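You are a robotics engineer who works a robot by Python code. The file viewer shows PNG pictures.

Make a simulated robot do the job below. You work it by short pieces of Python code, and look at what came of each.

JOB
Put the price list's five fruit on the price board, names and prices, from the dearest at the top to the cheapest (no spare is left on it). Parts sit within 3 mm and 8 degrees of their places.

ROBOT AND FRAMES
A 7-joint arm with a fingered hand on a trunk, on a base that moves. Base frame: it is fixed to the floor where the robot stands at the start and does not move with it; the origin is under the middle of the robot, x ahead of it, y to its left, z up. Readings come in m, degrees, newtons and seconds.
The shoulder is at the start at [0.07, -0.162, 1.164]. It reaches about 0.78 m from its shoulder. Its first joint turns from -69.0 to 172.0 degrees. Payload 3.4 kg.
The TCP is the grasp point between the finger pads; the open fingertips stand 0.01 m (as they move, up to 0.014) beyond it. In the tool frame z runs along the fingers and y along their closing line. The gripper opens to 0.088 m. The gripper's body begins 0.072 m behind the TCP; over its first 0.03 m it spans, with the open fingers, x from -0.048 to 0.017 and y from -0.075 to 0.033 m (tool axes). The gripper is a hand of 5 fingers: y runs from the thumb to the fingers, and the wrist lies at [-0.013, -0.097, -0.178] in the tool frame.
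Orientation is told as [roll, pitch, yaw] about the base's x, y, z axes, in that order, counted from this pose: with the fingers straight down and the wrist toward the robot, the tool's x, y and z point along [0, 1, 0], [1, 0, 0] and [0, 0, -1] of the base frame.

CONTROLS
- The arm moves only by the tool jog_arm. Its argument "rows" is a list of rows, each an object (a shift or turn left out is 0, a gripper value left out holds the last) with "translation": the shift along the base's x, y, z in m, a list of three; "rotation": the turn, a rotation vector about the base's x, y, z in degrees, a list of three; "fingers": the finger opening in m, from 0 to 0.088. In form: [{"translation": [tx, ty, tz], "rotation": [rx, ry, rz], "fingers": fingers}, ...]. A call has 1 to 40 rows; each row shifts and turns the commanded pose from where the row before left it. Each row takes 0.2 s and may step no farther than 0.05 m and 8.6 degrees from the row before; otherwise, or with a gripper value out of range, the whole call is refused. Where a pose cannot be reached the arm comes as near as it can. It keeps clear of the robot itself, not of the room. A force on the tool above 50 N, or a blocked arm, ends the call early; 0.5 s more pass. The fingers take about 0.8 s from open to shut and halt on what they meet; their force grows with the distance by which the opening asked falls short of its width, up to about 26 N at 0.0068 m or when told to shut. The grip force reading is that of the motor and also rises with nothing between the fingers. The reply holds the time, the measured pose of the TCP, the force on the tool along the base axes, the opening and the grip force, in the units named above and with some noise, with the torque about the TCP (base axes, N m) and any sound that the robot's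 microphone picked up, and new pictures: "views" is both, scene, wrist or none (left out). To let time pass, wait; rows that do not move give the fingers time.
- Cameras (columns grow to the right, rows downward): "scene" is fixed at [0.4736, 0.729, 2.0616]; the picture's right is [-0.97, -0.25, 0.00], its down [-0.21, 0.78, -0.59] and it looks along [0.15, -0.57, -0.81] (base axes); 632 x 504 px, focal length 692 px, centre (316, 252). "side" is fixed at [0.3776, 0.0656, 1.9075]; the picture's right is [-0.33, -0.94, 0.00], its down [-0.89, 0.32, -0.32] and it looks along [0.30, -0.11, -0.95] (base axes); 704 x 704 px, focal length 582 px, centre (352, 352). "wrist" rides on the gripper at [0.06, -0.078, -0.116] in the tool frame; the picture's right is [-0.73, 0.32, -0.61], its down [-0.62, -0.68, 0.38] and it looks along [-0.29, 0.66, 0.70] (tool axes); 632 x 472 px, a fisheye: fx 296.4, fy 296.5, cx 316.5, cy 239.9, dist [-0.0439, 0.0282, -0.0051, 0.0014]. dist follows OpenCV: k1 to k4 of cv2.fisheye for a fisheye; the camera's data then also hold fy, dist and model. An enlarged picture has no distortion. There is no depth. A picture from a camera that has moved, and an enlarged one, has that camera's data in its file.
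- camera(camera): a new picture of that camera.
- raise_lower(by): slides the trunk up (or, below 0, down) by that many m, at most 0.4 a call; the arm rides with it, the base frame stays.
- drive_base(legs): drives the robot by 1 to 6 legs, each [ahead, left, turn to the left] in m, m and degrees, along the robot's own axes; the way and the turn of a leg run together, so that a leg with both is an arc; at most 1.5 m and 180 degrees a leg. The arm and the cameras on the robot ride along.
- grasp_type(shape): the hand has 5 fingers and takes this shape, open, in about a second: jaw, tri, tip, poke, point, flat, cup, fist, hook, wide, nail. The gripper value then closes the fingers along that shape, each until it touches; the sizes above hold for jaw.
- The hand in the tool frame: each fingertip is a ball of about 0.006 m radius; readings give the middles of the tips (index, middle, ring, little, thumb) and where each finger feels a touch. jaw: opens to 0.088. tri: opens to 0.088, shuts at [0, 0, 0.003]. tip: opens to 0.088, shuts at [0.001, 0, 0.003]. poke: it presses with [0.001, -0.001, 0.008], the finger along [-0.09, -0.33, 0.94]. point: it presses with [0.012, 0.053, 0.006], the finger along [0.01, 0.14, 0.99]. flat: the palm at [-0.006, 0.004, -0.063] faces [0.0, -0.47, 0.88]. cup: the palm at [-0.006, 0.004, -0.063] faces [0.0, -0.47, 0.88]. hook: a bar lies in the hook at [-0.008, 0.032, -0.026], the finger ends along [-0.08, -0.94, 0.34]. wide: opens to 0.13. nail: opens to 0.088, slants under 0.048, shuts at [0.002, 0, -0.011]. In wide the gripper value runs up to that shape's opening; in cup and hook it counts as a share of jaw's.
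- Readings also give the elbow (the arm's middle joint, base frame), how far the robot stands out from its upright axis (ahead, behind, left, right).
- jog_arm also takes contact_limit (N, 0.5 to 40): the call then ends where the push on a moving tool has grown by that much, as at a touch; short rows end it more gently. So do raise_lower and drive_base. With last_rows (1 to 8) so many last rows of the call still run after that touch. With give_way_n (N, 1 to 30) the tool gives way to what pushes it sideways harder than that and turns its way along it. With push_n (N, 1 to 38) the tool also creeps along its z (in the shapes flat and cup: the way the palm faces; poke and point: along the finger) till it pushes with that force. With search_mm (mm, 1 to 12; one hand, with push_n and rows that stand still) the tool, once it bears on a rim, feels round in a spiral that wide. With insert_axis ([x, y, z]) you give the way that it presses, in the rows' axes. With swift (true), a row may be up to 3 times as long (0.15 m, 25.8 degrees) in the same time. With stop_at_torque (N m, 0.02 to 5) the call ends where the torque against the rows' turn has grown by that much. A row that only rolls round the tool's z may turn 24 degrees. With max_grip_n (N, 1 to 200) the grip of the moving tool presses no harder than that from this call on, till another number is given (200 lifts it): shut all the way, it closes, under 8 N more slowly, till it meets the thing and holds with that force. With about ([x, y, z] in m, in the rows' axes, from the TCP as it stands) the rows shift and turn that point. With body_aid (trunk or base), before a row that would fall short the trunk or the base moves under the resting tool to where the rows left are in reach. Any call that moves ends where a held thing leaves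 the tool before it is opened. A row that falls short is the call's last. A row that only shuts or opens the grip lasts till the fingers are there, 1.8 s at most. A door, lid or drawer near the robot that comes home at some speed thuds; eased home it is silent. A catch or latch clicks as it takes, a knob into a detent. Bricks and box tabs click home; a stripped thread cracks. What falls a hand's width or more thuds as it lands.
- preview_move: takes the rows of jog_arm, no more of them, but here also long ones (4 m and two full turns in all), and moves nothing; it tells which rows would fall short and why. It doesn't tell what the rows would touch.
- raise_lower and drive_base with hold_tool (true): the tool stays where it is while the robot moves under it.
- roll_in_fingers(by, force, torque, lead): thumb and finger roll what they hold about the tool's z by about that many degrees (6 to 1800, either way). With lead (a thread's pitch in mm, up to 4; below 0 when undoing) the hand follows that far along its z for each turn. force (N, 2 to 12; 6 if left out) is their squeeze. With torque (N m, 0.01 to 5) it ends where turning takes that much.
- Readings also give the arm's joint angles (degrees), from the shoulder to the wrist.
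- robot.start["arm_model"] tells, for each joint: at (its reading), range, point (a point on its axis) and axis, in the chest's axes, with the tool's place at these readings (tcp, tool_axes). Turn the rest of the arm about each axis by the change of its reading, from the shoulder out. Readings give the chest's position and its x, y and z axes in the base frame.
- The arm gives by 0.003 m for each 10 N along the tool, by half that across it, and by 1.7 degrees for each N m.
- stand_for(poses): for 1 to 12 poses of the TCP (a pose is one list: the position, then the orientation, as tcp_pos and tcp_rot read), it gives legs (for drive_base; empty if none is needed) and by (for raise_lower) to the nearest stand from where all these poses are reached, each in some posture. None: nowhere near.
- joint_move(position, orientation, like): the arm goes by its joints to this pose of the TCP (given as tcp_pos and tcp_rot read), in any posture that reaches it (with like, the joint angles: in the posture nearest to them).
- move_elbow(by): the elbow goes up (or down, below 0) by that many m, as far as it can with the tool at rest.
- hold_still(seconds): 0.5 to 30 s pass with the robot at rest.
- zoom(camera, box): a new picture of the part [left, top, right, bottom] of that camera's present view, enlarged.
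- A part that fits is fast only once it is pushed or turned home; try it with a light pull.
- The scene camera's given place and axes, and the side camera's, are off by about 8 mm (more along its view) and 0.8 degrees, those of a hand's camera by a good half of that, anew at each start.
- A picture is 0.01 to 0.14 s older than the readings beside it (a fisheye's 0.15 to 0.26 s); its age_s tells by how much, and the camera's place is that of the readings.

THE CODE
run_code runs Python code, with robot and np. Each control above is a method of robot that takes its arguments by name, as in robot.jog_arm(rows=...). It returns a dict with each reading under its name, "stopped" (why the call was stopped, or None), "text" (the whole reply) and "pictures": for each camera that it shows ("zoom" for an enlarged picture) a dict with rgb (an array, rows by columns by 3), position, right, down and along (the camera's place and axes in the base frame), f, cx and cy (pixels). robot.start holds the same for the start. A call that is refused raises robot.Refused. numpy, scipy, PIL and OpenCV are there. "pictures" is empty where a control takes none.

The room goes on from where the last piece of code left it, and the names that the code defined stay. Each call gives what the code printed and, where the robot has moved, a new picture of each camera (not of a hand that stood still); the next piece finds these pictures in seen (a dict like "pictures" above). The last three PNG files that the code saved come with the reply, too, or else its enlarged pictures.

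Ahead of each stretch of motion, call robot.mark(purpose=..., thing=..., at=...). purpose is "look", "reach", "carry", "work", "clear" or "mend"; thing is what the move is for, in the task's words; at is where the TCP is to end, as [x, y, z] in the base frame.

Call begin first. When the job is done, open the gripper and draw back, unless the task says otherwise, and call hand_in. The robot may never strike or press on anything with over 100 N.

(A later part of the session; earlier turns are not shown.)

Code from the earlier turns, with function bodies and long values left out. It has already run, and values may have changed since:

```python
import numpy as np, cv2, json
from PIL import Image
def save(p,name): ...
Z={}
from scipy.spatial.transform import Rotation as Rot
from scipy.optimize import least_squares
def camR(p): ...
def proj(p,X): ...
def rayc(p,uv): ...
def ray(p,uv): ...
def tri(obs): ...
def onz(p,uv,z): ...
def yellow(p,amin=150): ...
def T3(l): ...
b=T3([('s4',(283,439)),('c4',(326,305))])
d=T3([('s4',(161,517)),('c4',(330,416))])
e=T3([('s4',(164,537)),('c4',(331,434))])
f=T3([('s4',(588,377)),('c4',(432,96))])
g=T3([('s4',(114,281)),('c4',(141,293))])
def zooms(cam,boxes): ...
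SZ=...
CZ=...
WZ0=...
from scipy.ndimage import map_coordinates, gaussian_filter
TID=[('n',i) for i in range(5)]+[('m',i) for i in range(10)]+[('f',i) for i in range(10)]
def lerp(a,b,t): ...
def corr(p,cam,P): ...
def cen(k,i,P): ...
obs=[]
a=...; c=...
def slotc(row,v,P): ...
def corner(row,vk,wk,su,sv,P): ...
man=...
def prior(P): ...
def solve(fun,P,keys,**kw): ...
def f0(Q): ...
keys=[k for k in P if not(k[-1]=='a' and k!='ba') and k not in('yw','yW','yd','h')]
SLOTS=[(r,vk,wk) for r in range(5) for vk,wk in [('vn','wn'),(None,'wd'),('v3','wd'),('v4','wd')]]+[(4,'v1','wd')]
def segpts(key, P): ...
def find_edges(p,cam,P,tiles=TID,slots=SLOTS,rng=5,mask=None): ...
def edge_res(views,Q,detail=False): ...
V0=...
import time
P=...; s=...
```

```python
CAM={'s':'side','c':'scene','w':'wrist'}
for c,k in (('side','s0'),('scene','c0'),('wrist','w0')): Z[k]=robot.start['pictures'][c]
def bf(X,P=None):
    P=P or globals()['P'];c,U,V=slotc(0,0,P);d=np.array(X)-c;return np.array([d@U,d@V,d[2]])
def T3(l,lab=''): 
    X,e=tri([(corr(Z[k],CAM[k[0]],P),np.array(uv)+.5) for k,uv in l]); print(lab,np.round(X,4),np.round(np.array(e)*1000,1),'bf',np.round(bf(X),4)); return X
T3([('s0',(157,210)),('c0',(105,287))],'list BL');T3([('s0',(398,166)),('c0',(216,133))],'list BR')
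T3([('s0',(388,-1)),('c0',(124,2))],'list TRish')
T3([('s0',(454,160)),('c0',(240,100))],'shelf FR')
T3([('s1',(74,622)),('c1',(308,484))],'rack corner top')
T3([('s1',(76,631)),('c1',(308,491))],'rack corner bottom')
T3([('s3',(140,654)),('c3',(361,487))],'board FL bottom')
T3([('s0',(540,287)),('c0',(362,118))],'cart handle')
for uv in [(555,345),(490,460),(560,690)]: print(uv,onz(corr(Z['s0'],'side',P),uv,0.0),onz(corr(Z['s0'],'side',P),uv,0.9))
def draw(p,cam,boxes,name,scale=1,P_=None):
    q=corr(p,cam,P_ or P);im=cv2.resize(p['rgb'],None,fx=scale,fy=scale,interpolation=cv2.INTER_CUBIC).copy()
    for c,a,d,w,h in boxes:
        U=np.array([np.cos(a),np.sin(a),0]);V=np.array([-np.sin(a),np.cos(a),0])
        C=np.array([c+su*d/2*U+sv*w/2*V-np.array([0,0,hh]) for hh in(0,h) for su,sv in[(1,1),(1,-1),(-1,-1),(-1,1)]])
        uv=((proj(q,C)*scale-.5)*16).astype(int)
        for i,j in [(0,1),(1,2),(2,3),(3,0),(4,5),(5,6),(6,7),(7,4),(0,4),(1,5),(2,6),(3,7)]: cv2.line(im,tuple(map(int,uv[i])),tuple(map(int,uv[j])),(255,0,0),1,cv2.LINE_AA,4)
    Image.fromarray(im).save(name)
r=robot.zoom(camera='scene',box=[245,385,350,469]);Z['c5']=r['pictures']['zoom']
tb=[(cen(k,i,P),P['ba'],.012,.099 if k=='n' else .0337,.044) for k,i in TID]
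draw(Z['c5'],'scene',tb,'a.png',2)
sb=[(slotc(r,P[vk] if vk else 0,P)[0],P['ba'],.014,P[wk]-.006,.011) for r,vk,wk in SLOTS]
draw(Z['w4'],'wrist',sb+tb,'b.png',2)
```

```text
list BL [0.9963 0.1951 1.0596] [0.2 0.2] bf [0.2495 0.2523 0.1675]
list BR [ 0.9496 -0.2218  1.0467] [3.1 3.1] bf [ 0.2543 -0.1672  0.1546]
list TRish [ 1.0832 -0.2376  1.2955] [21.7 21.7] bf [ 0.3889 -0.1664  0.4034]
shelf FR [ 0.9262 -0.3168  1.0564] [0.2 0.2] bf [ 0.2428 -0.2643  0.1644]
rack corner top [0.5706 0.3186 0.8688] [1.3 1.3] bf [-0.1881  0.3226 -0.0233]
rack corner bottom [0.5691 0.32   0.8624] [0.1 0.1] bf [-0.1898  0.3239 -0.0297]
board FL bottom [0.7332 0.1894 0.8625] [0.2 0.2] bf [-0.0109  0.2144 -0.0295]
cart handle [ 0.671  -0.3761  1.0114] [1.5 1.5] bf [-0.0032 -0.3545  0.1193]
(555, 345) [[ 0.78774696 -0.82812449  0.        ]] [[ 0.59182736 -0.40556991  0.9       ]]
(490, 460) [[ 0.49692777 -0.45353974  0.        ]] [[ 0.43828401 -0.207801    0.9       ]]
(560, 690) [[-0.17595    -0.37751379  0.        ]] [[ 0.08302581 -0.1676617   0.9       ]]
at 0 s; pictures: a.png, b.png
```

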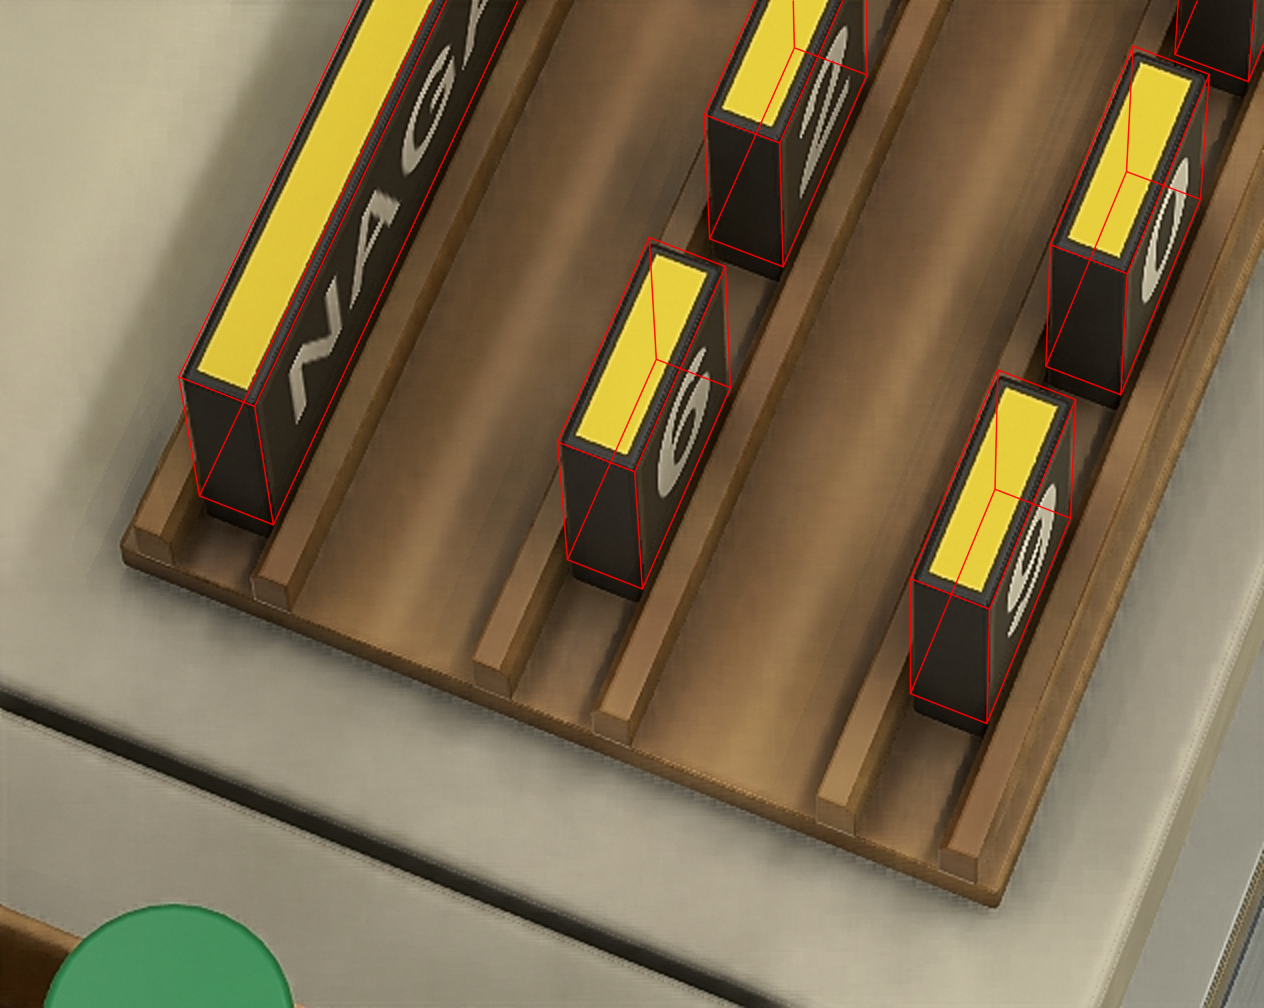

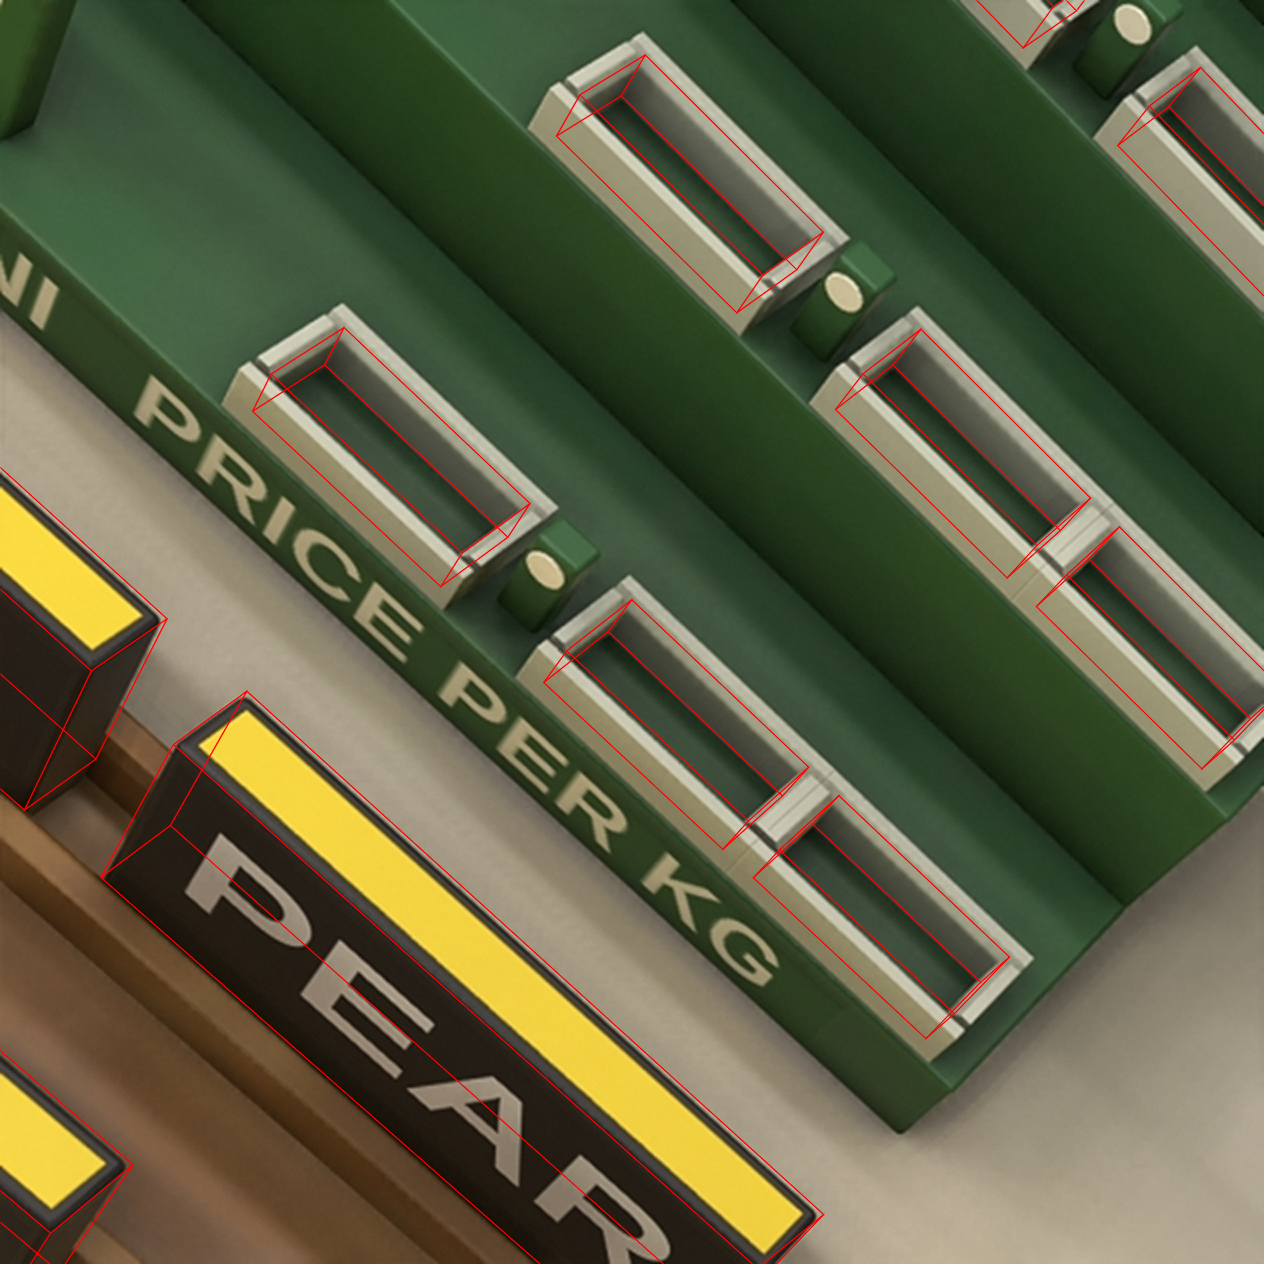

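```python
AM=robot.start['arm_model'];R0=np.array([[0,1,0],[1,0,0],[0,0,-1.]]).T
def FK(q):
    R=np.eye(3);t=np.zeros(3);pts=[];axs=[]
    for i in range(7):
        a=R@np.array(AM['axis'][i]);p=R@np.array(AM['point'][i])+t;pts.append(p);axs.append(a)
        Ri=Rot.from_rotvec(a/np.linalg.norm(a)*np.radians(q[i]-AM['at'][i])).as_matrix();R=Ri@R;t=Ri@(t-p)+p
    return R@np.array(AM['tcp'])+t,R@np.array(AM['tool_axes']).T,np.array(pts),np.array(axs)
lo,hi=np.array(AM['range']).T
def IK(x,Rt,q0):
    def f(q):
        p,R,pts,_=FK(q);return np.r_[(p-x)*1000,Rot.from_matrix(R@Rt.T).as_rotvec()*200,((q-(lo+hi)/2)/((hi-lo)/2))**4*.5]
    s=least_squares(f,np.clip(q0,lo+.1,hi-.1),bounds=(lo,hi),max_nfev=40);return s.x,np.linalg.norm(s.fun[:6])
yaw=np.degrees(P['ba']);Rt=Rot.from_euler('z',yaw,degrees=True).as_matrix()@R0
ext=[cen('f',0,P)-[0,0,.015],cen('f',9,P)-[0,0,.015],cen('f',9,P)+[0,0,.06],cen('n',0,P)-[0,0,.015],slotc(4,P['vn'],P)[0]+[0,0,.02],slotc(4,P['vn'],P)[0]+[0,0,.07],slotc(4,P['v4'],P)[0]+[0,0,.07],slotc(0,P['vn'],P)[0]+[0,0,.02]]
print(robot.stand_for(poses=[list(map(float,e))+[0,0,float(yaw)] for e in ext])['text'])
for bx,by,hd,dz in [(.17,.15,-7,0),(.17,.15,-7,.1),(.2,.2,-7,0),(.2,.2,-7,.1),(.2,.2,-7,.2),(.17,.1,0,.1),(.2,.12,10,.1)]:
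    Rb=Rot.from_euler('z',hd,degrees=True).as_matrix();print('stand',bx,by,hd,dz)
    for e in ext:
        x=Rb.T@(e-[bx,by,1.164+dz]);q,err=IK(x,Rb.T@Rt,np.array([100,40,-90,90,-90,60,-110.]))
        print('  ',np.round(q).astype(int),round(err,1),'margin',round(min((q-lo).min(),(hi-q).min())),'elbow',np.round(Rb@FK(q)[2][3]+[bx,by,1.164+dz],2))
```

```text
legs: [[0.225, 0.15, 0.0], [0.0, 0.0, 30.0]]
by: 0.1
stand 0.17 0.15 -7 0
   [ 108  -19 -121  102 -114   71  -50] 0.0 margin 4 elbow [0.51 0.07 1.24]
   [  43   91  -64  132 -135   49 -122] 0.0 margin 12 elbow [ 0.2  -0.33  1.16]
   [  62   94  -65  134 -118   59 -131] 0.0 margin 10 elbow [ 0.19 -0.33  1.17]
   [ 100   -9 -119   85 -117   66  -73] 0.0 margin 14 elbow [0.52 0.02 1.2 ]
   [  97  -13 -101   12  -94   53 -150] 38.2 margin 10 elbow [0.52 0.04 1.19]
   [ 100  -13  -91   12 -102   58 -151] 43.1 margin 10 elbow [0.52 0.04 1.22]
   [ 102   14  -95   19  -90   59 -172] 23.2 margin 0 elbow [ 0.51 -0.1   1.22]
   [  96   10 -114   88 -123   63  -87] 0.0 margin 18 elbow [ 0.52 -0.08  1.19]
stand 0.17 0.15 -7 0.1
   [  88  -19 -126   92 -129   74  -51] 0.0 margin 4 elbow [0.52 0.07 1.24]
   [  27   82  -64  121 -156   42 -112] 0.0 margin 8 elbow [ 0.22 -0.32  1.21]
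   [  23   89  -48  130 -141   47 -119] 0.0 margin 14 elbow [ 0.21 -0.33  1.25]
   [  82  -10 -119   75 -132   66  -74] 0.0 margin 13 elbow [0.52 0.03 1.21]
   [  88  -13 -112   12  -91   44 -146] 37.5 margin 10 elbow [0.52 0.04 1.24]
   [  91  -13  -93   12 -105   51 -149] 36.3 margin 10 elbow [0.52 0.04 1.27]
   [  92   14  -96   19  -90   51 -172] 15.3 margin 0 elbow [ 0.52 -0.1   1.27]
   [  81    8 -114   79 -136   59  -86] 0.0 margin 22 elbow [ 0.52 -0.07  1.21]
stand 0.2 0.2 -7 0
   [ 113  -15 -124  117 -117   70  -39] 0.0 margin 8 elbow [0.53 0.1  1.27]
   [  62  101  -85  127 -128   39 -134] 0.0 margin 17 elbow [ 0.19 -0.27  1.18]
   [  78  104  -82  130 -110   53 -146] 0.0 margin 14 elbow [ 0.17 -0.27  1.18]
   [ 102    0 -120  101 -122   68  -65] 0.0 margin 13 elbow [0.55 0.02 1.22]
   [  97   -9  -97   12  -95   59 -156] 10.4 margin 10 elbow [0.56 0.07 1.2 ]
   [ 102   -9  -93   12  -97   63 -157] 15.9 margin 10 elbow [0.55 0.07 1.22]
   [ 103   24  -95   29  -90   61 -172] 16.2 margin 0 elbow [ 0.52 -0.1   1.23]
   [  99   20 -117  101 -127   63  -84] 0.0 margin 18 elbow [ 0.53 -0.09  1.2 ]
stand 0.2 0.2 -7 0.1
   [  93  -16 -132  107 -132   75  -38] 0.0 margin 6 elbow [0.55 0.1  1.26]
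   [  30   90  -73  117 -158   29 -110] 0.0 margin 6 elbow [ 0.23 -0.28  1.25]
   [  54   99  -83  126 -136   35 -127] 0.0 margin 18 elbow [ 0.2  -0.27  1.28]
   [  87   -3 -125   92 -135   67  -63] 0.0 margin 14 elbow [0.56 0.03 1.23]
   [  87   -9 -100   12  -97   50 -153] 8.4 margin 10 elbow [0.56 0.07 1.25]
   [  92   -9  -91   12 -103   56 -155] 7.8 margin 10 elbow [0.56 0.07 1.27]
   [  93   24  -96   30  -90   52 -172] 8.1 margin 0 elbow [ 0.53 -0.1   1.28]
   [  82   19 -114   92 -141   61  -83] 0.0 margin 20 elbow [ 0.53 -0.08  1.21]
stand 0.2 0.2 -7 0.2
   [  71  -12 -134   91 -147   75  -46] 0.0 margin 6 elbow [0.53 0.08 1.25]
   [ -13   68  -27  101 -156   27 -131] 0.0 margin 8 elbow [ 0.21 -0.25  1.23]
   [   0   86  -44  114 -161   28 -110] 0.0 margin 3 elbow [ 0.23 -0.27  1.32]
   [  67   -3 -121   74 -150   63  -70] 0.0 margin 14 elbow [0.53 0.04 1.23]
   [  78   -9 -107   12  -97   38 -148] 20.0 margin 10 elbow [0.55 0.07 1.29]
   [  83   -9 -104   12  -96   44 -151] 12.4 margin 10 elbow [0.55 0.07 1.32]
   [  83   23  -97   27  -90   41 -172] 11.1 margin 0 elbow [ 0.53 -0.09  1.32]
   [  69   14 -116   76 -151   53  -81] 0.0 margin 13 elbow [ 0.52 -0.05  1.24]
stand 0.17 0.1 0 0.1
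   [  87  -20 -126   86 -125   75  -50] 0.0 margin 3 elbow [0.52 0.07 1.23]
   [ -23   77  -14  130 -162   52 -110] 0.0 margin 2 elbow [ 0.23 -0.36  1.18]
   [  50   94  -81  139 -152   53 -103] 0.0 margin 5 elbow [ 0.25 -0.37  1.26]
   [  82  -11 -120   71 -129   67  -71] 0.0 margin 12 elbow [0.53 0.02 1.21]
   [  88  -11 -109   12  -95   47 -142] 30.0 margin 10 elbow [0.54 0.02 1.24]
   [  91  -10  -95   12 -106   53 -144] 29.0 margin 10 elbow [0.54 0.02 1.27]
   [  94   23  -98   31  -94   54 -161] 0.0 margin 11 elbow [ 0.53 -0.15  1.28]
   [  81   10 -114   80 -136   63  -81] 0.0 margin 18 elbow [ 0.54 -0.09  1.21]
stand 0.2 0.12 10 0.1
   [  95  -14 -135  103 -122   74  -31] 0.0 margin 7 elbow [0.57 0.12 1.27]
   [ 107  120 -147  132 -163   43 -117] 0.0 margin 0 elbow [ 0.22 -0.32  1.2 ]
   [  86  120 -118  142 -149   46 -118] 0.0 margin 2 elbow [ 0.21 -0.32  1.26]
   [  87    4 -124   92 -132   73  -56] 0.0 margin 8 elbow [0.6  0.03 1.23]
   [  92   16 -106   45 -108   56 -124] 0.0 margin 25 elbow [ 0.61 -0.03  1.27]
   [  98   16 -108   45 -102   60 -126] 0.0 margin 21 elbow [ 0.6  -0.03  1.3 ]
   [  99   52 -104   63 -102   55 -145] 0.0 margin 26 elbow [ 0.54 -0.21  1.29]
   [  86   26 -121   99 -140   67  -67] 0.0 margin 14 elbow [ 0.6  -0.09  1.23]
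at 0 s; pictures: scene, wrist, side
```

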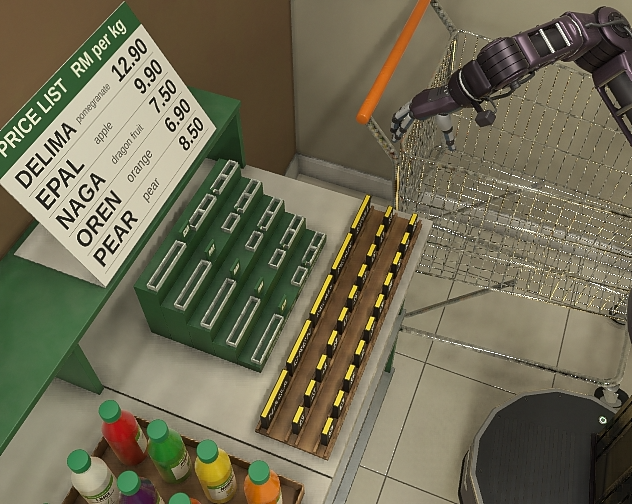

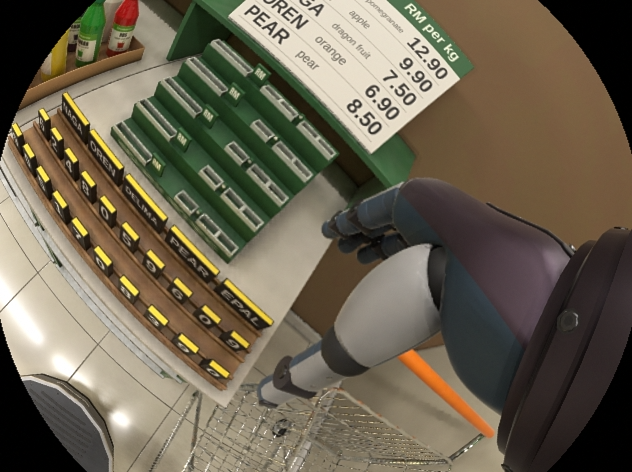

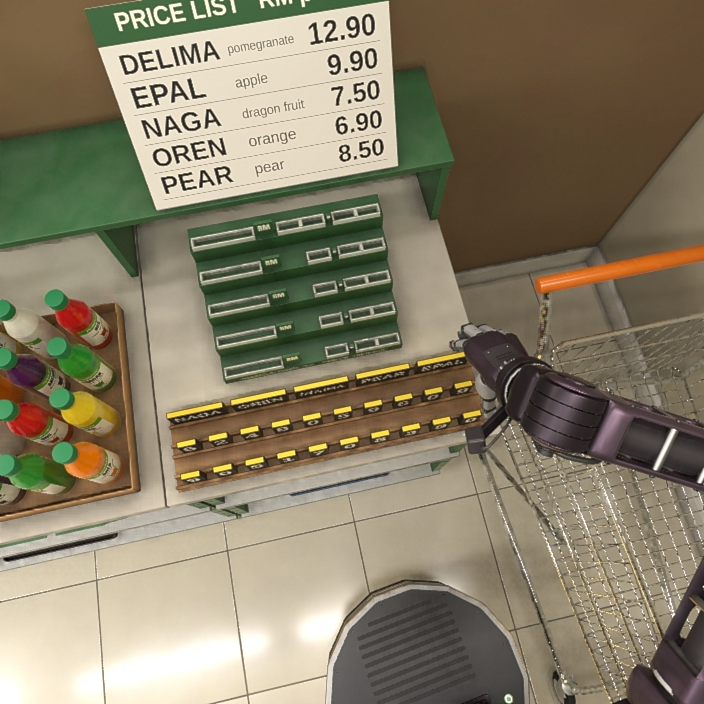

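```python
AX=np.array(AM['axis']);AX/=np.linalg.norm(AX,axis=1)[:,None];PT=np.array(AM['point']);AT=np.array(AM['at'])
def rod(a,t):
    K=np.array([[0,-a[2],a[1]],[a[2],0,-a[0]],[-a[1],a[0],0]]);return np.eye(3)+np.sin(t)*K+(1-np.cos(t))*K@K
TA=np.array(AM['tool_axes']).T;TC=np.array(AM['tcp'])
def FK(q):
    R=np.eye(3);t=np.zeros(3);pts=np.zeros((7,3));axs=np.zeros((7,3))
    for i in range(7):
        a=R@AX[i];p=R@PT[i]+t;pts[i]=p;axs[i]=a
        Ri=rod(a,np.radians(q[i]-AT[i]));R=Ri@R;t=Ri@(t-p)+p
    return R@TC+t,R@TA,pts,axs
mid_=(lo+hi)/2;hr=(hi-lo)/2
def IK(x,Rt,q,n=30):
    q=q.copy()
    for it in range(n):
        p,R,pts,axs=FK(q);e=np.r_[x-p,Rot.from_matrix(Rt@R.T).as_rotvec()*.3]
        J=np.r_[np.cross(axs,p-pts).T,axs.T*.3];Ji=J.T@np.linalg.inv(J@J.T+1e-4*np.eye(6))
        g=-(np.exp(-(hi-q)/15)-np.exp(-(q-lo)/15))*.4*(it<n-5)
        dq=Ji@e+(np.eye(7)-Ji@J)@g;dq*=min(1,.3/np.abs(dq).max());q=np.clip(q+np.degrees(dq),lo,hi)
    return q,np.linalg.norm(e)*1000
ext=[cen('f',0,P)-[0,0,.015],cen('n',0,P)-[0,0,.015],cen('m',0,P)+[0,0,.07],slotc(4,P['vn'],P)[0]+[0,0,.02],slotc(4,P['vn'],P)[0]+[0,0,.07],slotc(4,P['v4'],P)[0]+[0,0,.07],cen('f',9,P)+[0,0,.06],cen('f',9,P)-[0,0,.015]]
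res=[];t=time.time()
for by in (.1,.16,.22,.28,.34):
  bx=0.509+by*.1236-.305
  for hd in (0,10,20,30,40):
    for dz in (0,.08,.16):
      Rb=Rot.from_euler('z',hd,degrees=True).as_matrix();q=np.array([100,40,-100,90,-110,60,-90.]);ms=[];qs=[]
      for e in ext:
        q,err=IK(Rb.T@(e-[bx,by,1.164+dz]),Rb.T@Rt,q);ms.append(min((q-lo).min(),(hi-q).min())-err);qs.append(q)
      res.append((min(ms),bx,by,hd,dz,np.round(ms),qs))
res.sort(key=lambda r:-r[0]);print(time.time()-t)
for r in res[:12]: print(np.round(r[:5],3),r[5])
print(np.round(res[0][6]))
```

```text
10.102035999298096
[ 5.704  0.231  0.22  10.     0.   ] [ 8. 11. 12. 21. 18.  6.  7. 17.]
[ 5.381  0.224  0.16  10.     0.08 ] [ 6. 10. 13. 25. 22. 23.  5. 13.]
[ 5.276  0.224  0.16  20.     0.08 ] [ 5.  8. 11. 22. 19. 22.  6.  7.]
[4.6   0.231 0.22  0.    0.08 ] [ 5. 11. 13. 28. 24.  7. 16. 18.]
[4.163 0.224 0.16  0.    0.08 ] [ 4. 12. 11. 26. 23. 20.  5.  5.]
[ 3.646  0.231  0.22  10.     0.08 ] [ 4.  8. 11. 26. 23. 11. 17. 22.]
[1.946 0.224 0.16  0.    0.   ] [ 5. 15. 14. 21. 17. 13.  2.  5.]
[ 1.935  0.224  0.16  10.     0.   ] [11. 13. 16. 20. 17. 17.  2.  5.]
[1.621 0.231 0.22  0.    0.   ] [11. 14. 18. 23. 19.  2. 13. 16.]
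[ 0.875  0.224  0.16  20.     0.16 ] [ 1.  8.  7. 28. 24. 28.  7.  1.]
[ 0.722  0.231  0.22  20.     0.08 ] [ 1.  4.  7. 23. 19. 10.  7. 11.]
[-17.31    0.231   0.22   20.      0.16 ] [-17.   6.   3.  30.  25.  13.  11.   3.]
[[ 119.   -6. -135.  136. -120.   71.  -17.]
 [ 112.   17. -134.  124. -127.   70.  -45.]
 [ 131.    8. -130.  132. -108.   65.  -41.]
 [ 111.   35. -116.   68.  -98.   60. -126.]
 [ 116.   33. -117.   63.  -92.   63. -131.]
 [ 116.   58. -110.   55.  -89.   63. -166.]
 [  61.  138.  -87.  130.  -94.   28. -165.]
 [  56.  129. -100.  127. -131.   15. -133.]]
at 0 s; pictures: none, as the robot has not moved
```

```python
def test(bx,by,hd,dz,seq):
    Rb=Rot.from_euler('z',hd,degrees=True).as_matrix();cur=np.array(robot.start['tcp_pos']);rows=[]
    for j,e in enumerate(seq):
        x=Rb.T@(e-[bx,by,dz]);rows.append(dict(translation=list(map(float,x-cur)),rotation=[0,0,float(yaw-hd) if j==0 else 0]));cur=x
    return robot.preview_move(rows=rows)['text']
up=np.array([0,0,1.])
S=lambda r,k: slotc(r,P[k] if k else 0,P)[0]
seq=[S(0,'vn')+up*.08,cen('f',0,P)+up*.06,cen('f',0,P)-up*.015,cen('f',0,P)+up*.06,S(4,'vn')+up*.07,S(4,'vn')+up*.02,S(4,'vn')+up*.07,cen('f',9,P)+up*.06,cen('f',9,P)-up*.015,cen('f',9,P)+up*.06,S(4,'v4')+up*.07,S(4,'v4')+up*.02,S(4,'v4')+up*.07,cen('n',0,P)+up*.06,cen('n',0,P)-up*.015]
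for st in [(.225,.19,10,.06),(.225,.16,20,.08),(.225,.15,30,.1),(.21,.19,12,.08),(.2,.17,15,.08)]:
    print(st,test(*st,seq))
```

```text
(0.225, 0.19, 10, 0.06) every row is in reach
fingertips at the last pose, as now bent (base frame): [[0.511, -0.032, 0.843], [0.508, -0.046, 0.842], [0.504, -0.059, 0.845], [0.498, -0.071, 0.861], [0.415, -0.008, 0.844]]
(0.225, 0.16, 20, 0.08) every row is in reach
fingertips at the last pose, as now bent (base frame): [[0.508, -0.092, 0.823], [0.502, -0.105, 0.822], [0.496, -0.118, 0.825], [0.488, -0.128, 0.841], [0.417, -0.052, 0.824]]
(0.225, 0.15, 30, 0.1) would fall short: row 8, 9, 10 (row 8: joint 2, 5 at its end (1 is at the shoulder); short by 0.022 m and 0.0 degrees; another posture of the arm reaches the last pose; with body_aid the robot looks for a place from which the rows are in reach)
fingertips at the last pose, as now bent (base frame): [[0.489, -0.17, 0.803], [0.481, -0.182, 0.802], [0.472, -0.193, 0.805], [0.463, -0.203, 0.821], [0.407, -0.115, 0.804]]
(0.21, 0.19, 12, 0.08) every row is in reach
fingertips at the last pose, as now bent (base frame): [[0.524, -0.053, 0.823], [0.521, -0.067, 0.822], [0.516, -0.08, 0.825], [0.51, -0.092, 0.841], [0.429, -0.026, 0.824]]
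(0.2, 0.17, 15, 0.08) every row is in reach
fingertips at the last pose, as now bent (base frame): [[0.536, -0.064, 0.823], [0.531, -0.077, 0.822], [0.526, -0.09, 0.825], [0.519, -0.102, 0.841], [0.442, -0.031, 0.824]]
at 0 s; pictures: scene, wrist, side
```

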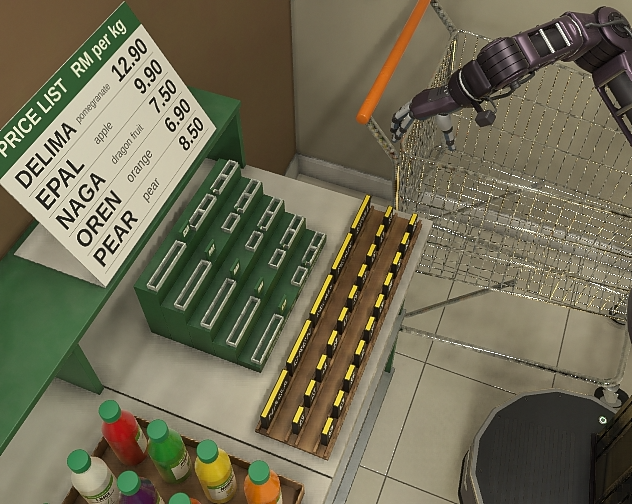

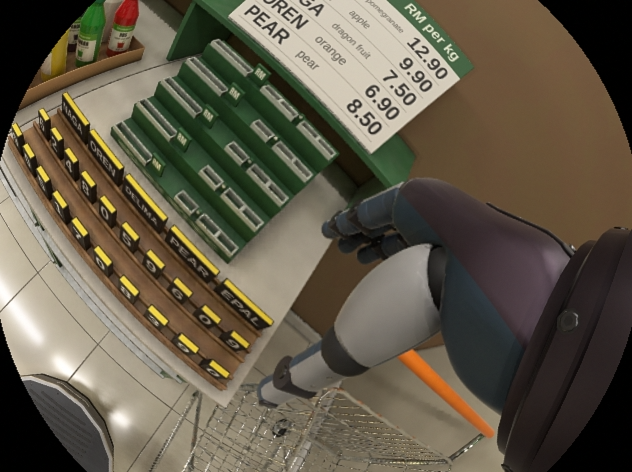

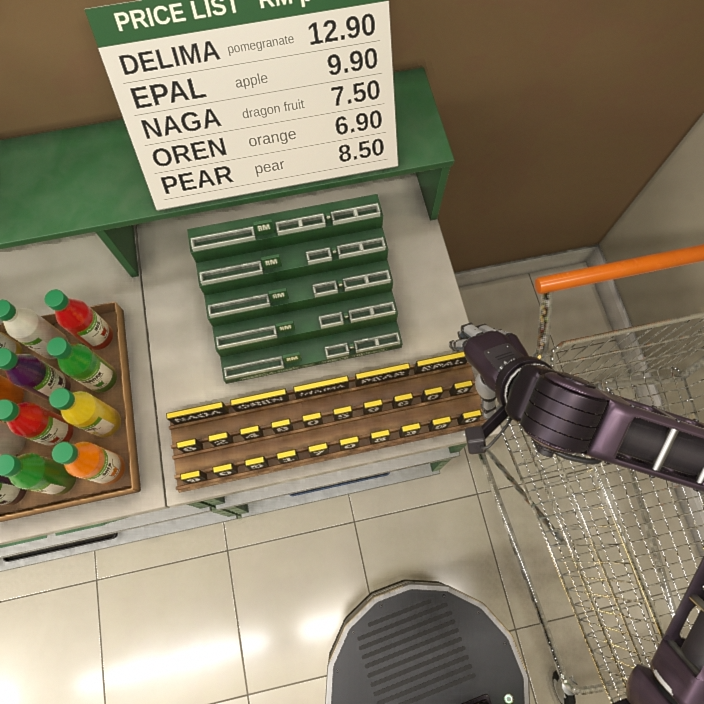

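```python
for st in [(.22,.2,10,0),(.22,.21,12,0),(.21,.19,12,0),(.2,.2,10,0),(.23,.23,14,0),(.22,.18,8,0),(.2,.22,8,0),(.22,.2,15,0)]:
    print(st,test(*st,seq).split('\n')[0])
def tiny(): Image.fromarray(np.zeros((8,8,3),np.uint8)).save('x.png')
```

```text
(0.22, 0.2, 10, 0) every row is in reach
(0.22, 0.21, 12, 0) every row is in reach
(0.21, 0.19, 12, 0) every row is in reach
(0.2, 0.2, 10, 0) every row is in reach
(0.23, 0.23, 14, 0) every row is in reach
(0.22, 0.18, 8, 0) every row is in reach
(0.2, 0.22, 8, 0) would fall short: row 11, 13 (row 11: joint 7 at its end (1 is at the shoulder); short by 0.006 m and 0.0 degrees; another posture of the arm reaches the last pose; with body_aid the robot looks for a place from which the rows are in reach)
(0.22, 0.2, 15, 0) every row is in reach
at 0 s; pictures: scene, wrist, side
```

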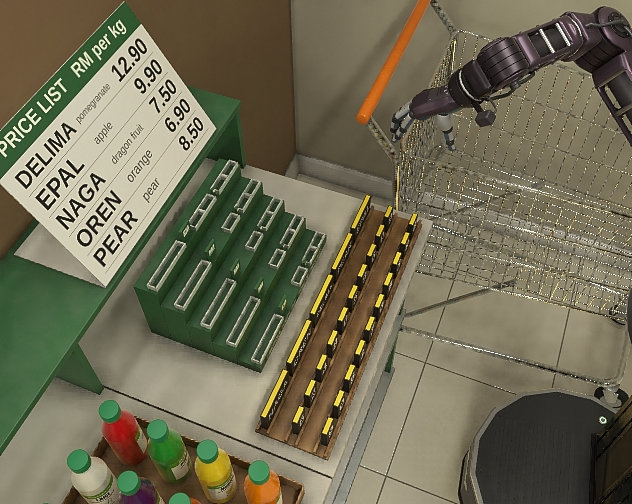

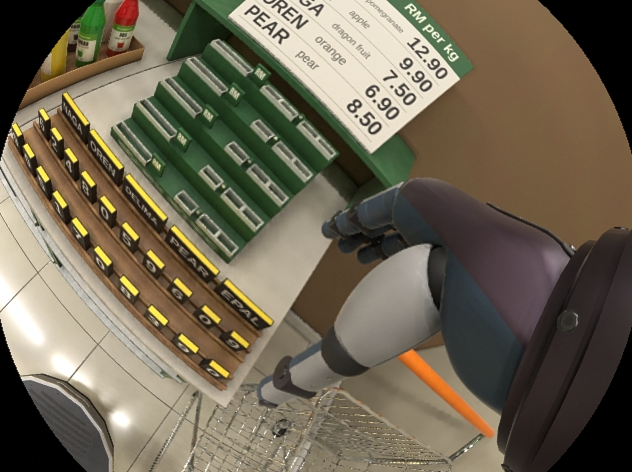

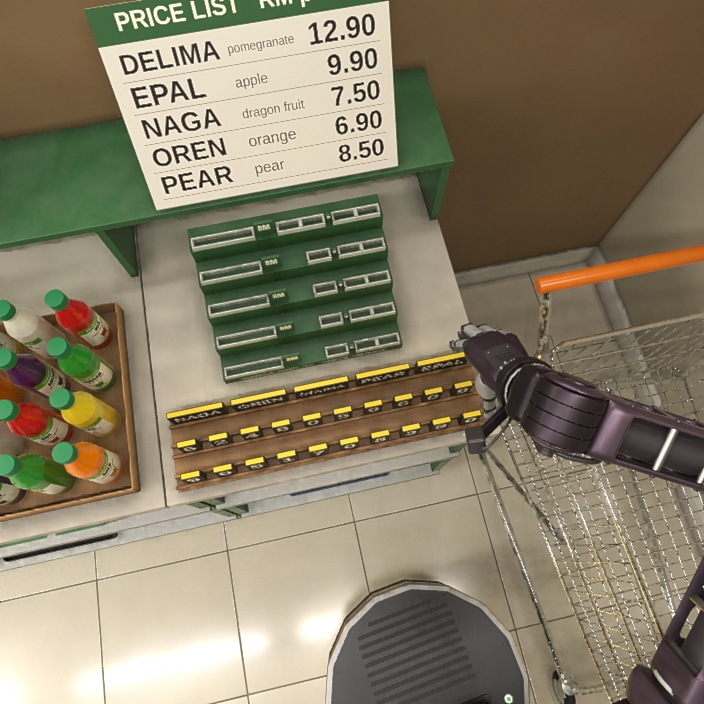

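```python
th=np.radians(12);Vm=np.array([[np.sin(th),-(1-np.cos(th))],[1-np.cos(th),np.sin(th)]])/th
a,l=np.linalg.solve(Vm,[.208,.2]);print(a,l)
robot.mark(purpose='reach',thing='stand in front of the price board',at=[0.755,0.165,1.19])
r=robot.drive_base(legs=[[float(a),float(l),12]]);print(r['text'])
r=robot.grasp_type(shape='tri');print(r['text']);last=r
```

```text
0.2281830695031319 0.17748667408818777
t: 2.4
tcp_pos: [0.7601, 0.1648, 1.1918]
tcp_rot: [0.1, 0.1, 11.9]
ft_force: [0.1, 1.0, 0.8]
torque: [0.0, -0.01, -0.01]
gripper_width: 0.0874
grip_force: 0.0
shape: jaw
fingertips: [[0.0054, 0.0492, 0.0015], [-0.0082, 0.0504, 0.0031], [-0.023, 0.05, -0.0002], [-0.0356, 0.0484, -0.0163], [-0.0002, -0.0499, 0.001]]
joint angles: [126.0, 43.6, -98.8, 98.7, -92.1, 80.8, -124.6]
elbow: [0.5488, -0.0949, 1.3022]
trunk travel left (down, up): [-0.65, 0.29]
robot x, y, heading: [0.2142, 0.2004, 12.2]
stands out: [0.593, 0.261, 0.261, 0.424]
chest position: [0.2158, 0.1975, 1.1627]
chest axes: [[0.9781, 0.2082, -0.0012], [-0.2082, 0.9781, 0.0013], [0.0015, -0.001, 1.0]]
t: 3.3
tcp_pos: [0.76, 0.1644, 1.1919]
tcp_rot: [0.1, 0.1, 11.9]
ft_force: [0.5, 0.6, -0.2]
torque: [0.02, -0.01, 0.02]
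gripper_width: 0.0863
grip_force: 0.0
shape: tri
fingertips: [[0.0077, 0.0491, 0.0016], [-0.0074, 0.0497, 0.0032], [-0.021, -0.006, -0.0419], [-0.0312, -0.0074, -0.0474], [-0.0002, -0.0499, 0.001]]
joint angles: [126.0, 43.6, -98.8, 98.7, -92.1, 80.8, -124.6]
elbow: [0.5488, -0.0949, 1.3022]
trunk travel left (down, up): [-0.65, 0.29]
robot x, y, heading: [0.2142, 0.2005, 12.2]
stands out: [0.592, 0.261, 0.261, 0.424]
chest position: [0.2154, 0.1972, 1.1627]
chest axes: [[0.9781, 0.2081, -0.0008], [-0.2081, 0.9781, 0.0016], [0.0011, -0.0015, 1.0]]
at 3 s; pictures: scene, wrist, side
```

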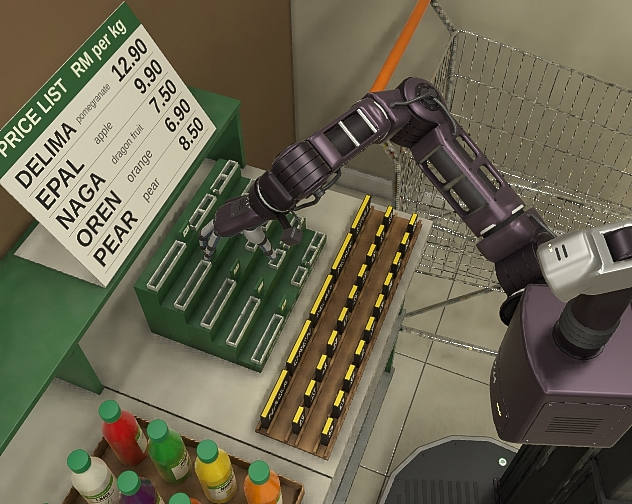

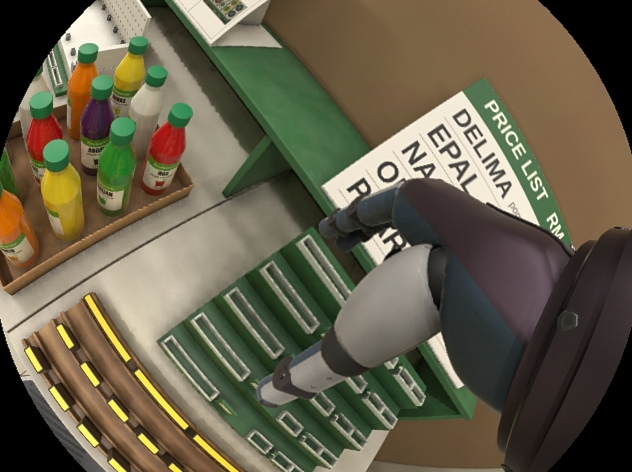

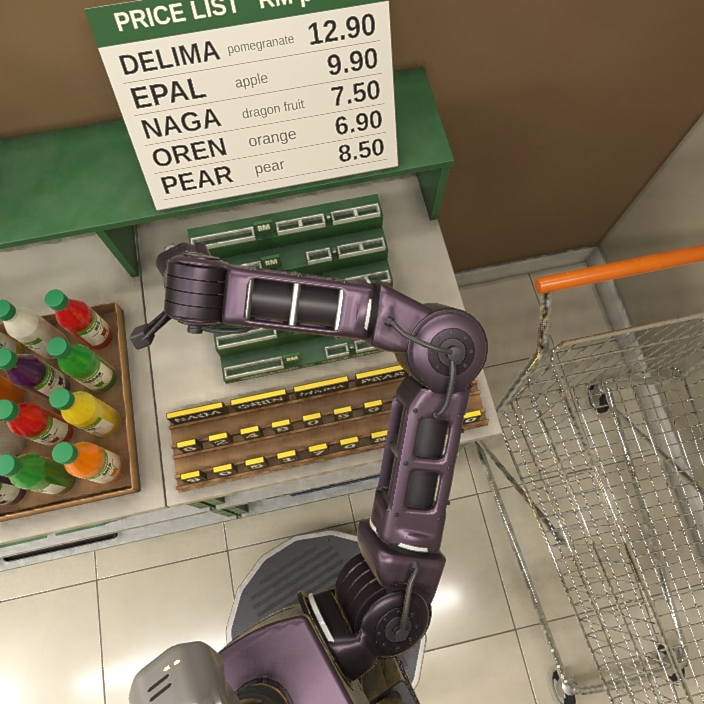

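```python
for i in range(3):
    r=robot.camera(camera='wrist');p=r['pictures']['wrist'];print(p['position'],p['along'],p['right'],r.keys() if i==0 else '')
def allboxes(P): return [(cen(k,i,P),P[f'{k}{i}a'],P['yd'],P['yW'] if k=='n' else P['yw'],0) for k,i in TID]+[(slotc(r,P[vk] if vk else 0,P)[0],P['ba'],P['do'],P[wk],P['h']) for r,vk,wk in SLOTS]
WZ1=zooms('wrist',[[x,y,x+130,y+130] for x,y in [(15,280),(70,340),(150,300),(215,240),(240,340),(330,340),(270,220),(150,342)]])
for p in WZ1: print(p['position'],p['f'])
draw(seen['wrist'],'wrist',allboxes(P),'a.png',2)
draw(WZ1[2],'wrist',allboxes(P),'b.png',1)
```

```text
[0.6701 0.2045 1.3102] [ 0.7021 -0.1444 -0.6972] [ 0.4683 -0.6438  0.6051] dict_keys(['stopped', 'text', 'taken', 'pictures'])
[0.6701 0.2045 1.3102] [ 0.7021 -0.1444 -0.6972] [ 0.4683 -0.6438  0.6051] 
[0.6701 0.2045 1.3102] [ 0.7021 -0.1444 -0.6972] [ 0.4683 -0.6438  0.6051] 
[0.6701 0.2045 1.3102] 317.9
[0.6701 0.2045 1.3102] 357.3
[0.6701 0.2045 1.3102] 926.4
[0.6701 0.2045 1.3102] 1272.1
[0.6701 0.2045 1.3102] 915.0
[0.6701 0.2045 1.3102] 798.8
[0.6701 0.2045 1.3102] 1333.3
[0.6701 0.2045 1.3102] 739.0
at 3 s; pictures: a.png, b.png
```

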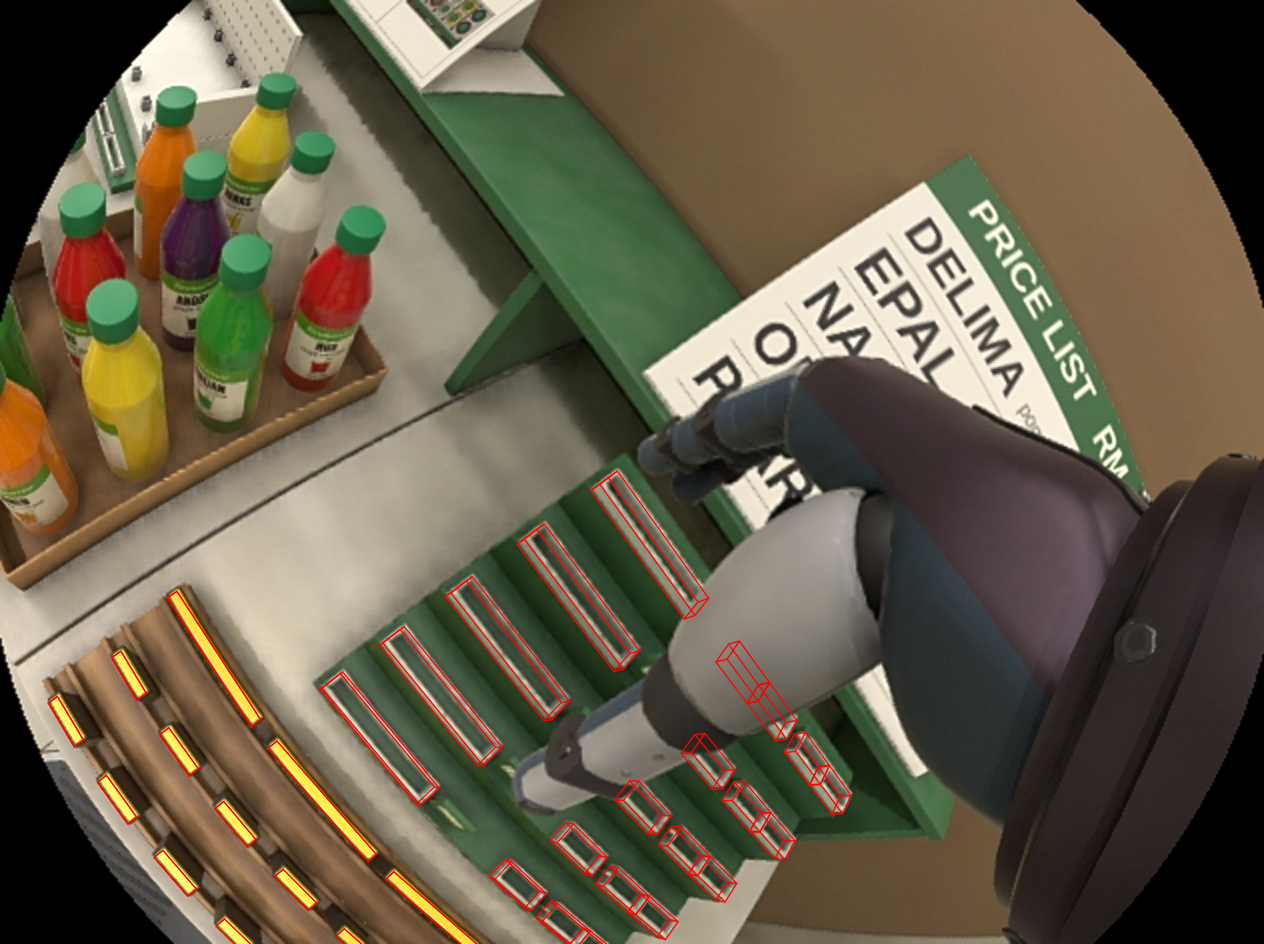

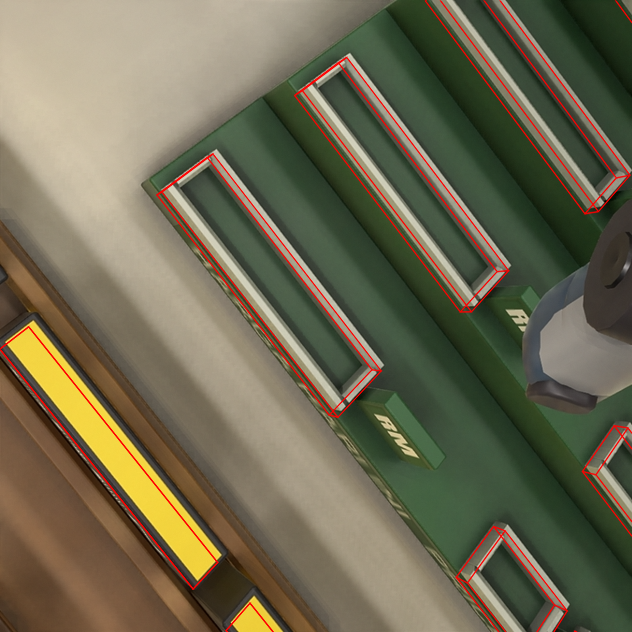

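```python
PM=dict(P)
def moved(p,pos,R):
    q=dict(p);q['position']=pos;q['right'],q['down'],q['along']=R;return q
for j in range(6): PM[f'none{j}']=0.
def locate(pics,pos,R,tiles,slots,rngs=(10,5,3),verbose=True):
    for rng in rngs:
        A=[];B=[];D=[]
        for p in pics:
            for key,rays,_ in find_edges(moved(p,pos,R),'none',PM,tiles,slots,rng=rng if p.get('model')!='fisheye' else min(rng,3)):
                a,b,_=segpts(key,PM);A+=[a]*len(rays);B+=[b]*len(rays);D+=list(rays)
        A,B,D=map(np.array,(A,B,D))
        def f(x):
            Rr=R@Rot.from_rotvec(x[3:]).as_matrix().T;n=np.cross(A-pos-x[:3],B-pos-x[:3]);n/=np.linalg.norm(n,axis=1)[:,None]
            return ((D@Rr)*n).sum(1)*1000
        s=least_squares(f,np.zeros(6),loss='cauchy',f_scale=rng*.25,x_scale=1e-3)
        pos=pos+s.x[:3];R=R@Rot.from_rotvec(s.x[3:]).as_matrix().T
    if verbose: print('locate n',len(D),'med mrad',np.round(np.median(np.abs(s.fun)),2))
    return pos,R
CAL=[]
q=corr(WZ0[0],'wrist',P);CAL.append((Z['w0'],*locate(WZ0,q['position'],camR(q),TID,SLOTS)))
q=corr(WZ1[0],'wrist',P);CAL.append((WZ1[0],*locate(WZ1,q['position'],camR(q),TID,SLOTS)))
C0=np.array([.7,0,.92])
G=np.zeros(13) # model->base: t(3), rot(3), scale ; mount t(3), rot(3)
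def m2b(X,G_=None):
    g=G if G_ is None else G_;return (np.array(X)-C0)@Rot.from_rotvec(g[3:6]).as_matrix().T*(1+g[6])+C0+g[:3]
def b2m(X):
    return (np.array(X)-C0-G[:3])@Rot.from_rotvec(G[3:6]).as_matrix()/(1+G[6])+C0
def camtrue(p,g):
    R=camR(p);return p['position']+g[7:10]@R,Rot.from_rotvec(g[10:13]).as_matrix()@R
def cammodel(p):
    pos,R=camtrue(p,G);return b2m(pos),R@Rot.from_rotvec(G[3:6]).as_matrix()
def calib(show=True):
    global G
    def f(g):
        r=[]
        for p,pos,R in CAL:
            pb,Rb=camtrue(p,g);r+=list((m2b(pos,g)-pb)/.0005)+list(Rot.from_matrix(Rb.T@R@Rot.from_rotvec(g[3:6]).as_matrix().T).as_rotvec()/.0015)
        return np.r_[r,g[:3]/.02,g[3:5]/.001,g[5]/.02,g[6]/.02,g[7:10]/[.003,.003,.004],g[10:]/.006]
    s=least_squares(f,G,x_scale=1e-3);G=s.x;sd=np.sqrt(np.diag(np.linalg.inv(s.jac.T@s.jac)))
    if show:
        print('G',np.round(G*1000,1));print('sd',np.round(sd*1000,1));print(np.round(s.fun[:6*len(CAL)].reshape(-1,6)*[.5,.5,.5,1.5,1.5,1.5],1)[-8:])
calib()
```

```text
locate n 2670 med mrad 0.08
locate n 1858 med mrad 0.08
G [ 2.6  0.1 -2.5  0.2 -0.1 -2.4  3.  -0.1 -0.3 -0.1  2.4 -1.2 -0.4]
sd [3.7 3.2 3.8 0.9 0.9 2.4 2.7 3.  2.9 3.9 1.9 1.6 2. ]
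[[ 0.  -0.   0.1 -0.5  0.5 -0.2]
 [-0.   0.  -0.1  0.6 -0.4  0.3]]
at 3 s; pictures: none, as the robot has not moved
```

```python
def toolR(rpy): return Rot.from_euler('xyz',rpy,degrees=True).as_matrix()@R0
def goalR(): return Rot.from_euler('z',PM['ba']+G[5]).as_matrix()@R0
def smooth_path(pts,rad=0.025):
    pts=[np.array(p,float) for p in pts];out=[pts[0]]
    for i in range(1,len(pts)-1):
        a,b,c=pts[i-1],pts[i],pts[i+1];la=np.linalg.norm(a-b);lc=np.linalg.norm(c-b)
        ra=min(rad,la*(.5 if i>1 else .9));rc=min(rad,lc*(.5 if i<len(pts)-2 else .9))
        p0=b+(a-b)/la*ra;p2=b+(c-b)/lc*rc
        for t in np.linspace(0,1,12): out.append((1-t)**2*p0+2*t*(1-t)*b+t*t*p2)
    out.append(pts[-1]);return np.array(out)
def mkrows(pts,Rg=None,fingers=None,vmax=.04,v0=.012,v1=.008,acc=.012,rad=.025,f_from=0.,f_to=.7):
    path=smooth_path([last['tcp_pos']]+list(pts),rad);s=np.r_[0,np.cumsum(np.linalg.norm(np.diff(path,axis=0),axis=1))];L=s[-1]
    rv=np.zeros(3) if Rg is None else np.degrees(Rot.from_matrix(Rg@toolR(last['tcp_rot']).T).as_rotvec())
    for n in range(1,41):
        st=np.array([min(vmax,v0+acc*i,v1+acc*(n-1-i)) for i in range(n)])
        if st.sum()>=L and np.linalg.norm(rv)*st.max()/st.sum()<8: break
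    cs=np.r_[0,np.cumsum(st)]/st.sum();X=np.stack([np.interp(cs*L,s,path[:,k]) for k in range(3)],1);rows=[]
    for i in range(n):
        row=dict(translation=[float(x) for x in X[i+1]-X[i]],rotation=[float(x) for x in rv*(cs[i+1]-cs[i])])
        if fingers is not None and cs[i+1]>=f_from: row['fingers']=float(fingers)
        rows.append(row)
    return rows
def jog(rows,quiet=False,**kw):
    global last
    last=robot.jog_arm(rows=rows,**kw)
    if not quiet: print('t',last['t'],'pos',last['tcp_pos'],'rot',last['tcp_rot'],'F',last['ft_force'],'w',last['gripper_width'],'g',last['grip_force'],'stop',last['stopped'],[ (k,last[k]) for k in last if 'sound' in k or 'touch' in k])
    return last
RACK=list(TID)
tgt=m2b(cen('n',1,PM));print(tgt)
robot.mark(purpose='reach',thing='name plate OREN',at=list(map(float,tgt-up*.012)))
r=jog(mkrows([tgt+up*.10,tgt+up*.03],goalR(),fingers=.032,rad=.06),views='wrist');print(r['text']);print(tgt+up*.03,np.degrees(PM['ba']+G[5]))
```

```text
[0.67449195 0.13625783 0.91630908]
t 6.4 pos [0.6737, 0.135, 0.9464] rot [0.0, 0.0, -6.8] F [-1.0, 0.4, 0.0] w 0.0309 g 0.0 stop None []
t: 6.4
tcp_pos: [0.6737, 0.135, 0.9464]
tcp_rot: [0.0, 0.0, -6.8]
ft_force: [-1.0, 0.4, 0.0]
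torque: [0.02, 0.07, -0.01]
gripper_width: 0.0309
grip_force: 0.0
shape: tri
fingertips: [[0.0072, 0.0225, 0.0029], [-0.0067, 0.0223, 0.0028], [-0.021, -0.0055, -0.0454], [-0.0297, -0.0069, -0.0515], [-0.0001, -0.023, 0.0028]]
joint angles: [115.5, 44.8, -130.1, 135.0, -129.2, 75.7, -63.0]
elbow: [0.5716, -0.0943, 1.2477]
joints allow a turn about the tool's z of: [100.0, -60.0]
trunk travel left (down, up): [-0.65, 0.29]
robot x, y, heading: [0.2142, 0.2005, 12.2]
stands out: [0.486, 0.261, 0.261, 0.439]
chest position: [0.214, 0.1968, 1.1624]
chest axes: [[0.9781, 0.2081, -0.0007], [-0.2081, 0.9781, 0.0017], [0.001, -0.0015, 1.0]]
[0.67449195 0.13625783 0.94630908] -7.1877870275324165
at 6 s; pictures: scene, wrist, side
```

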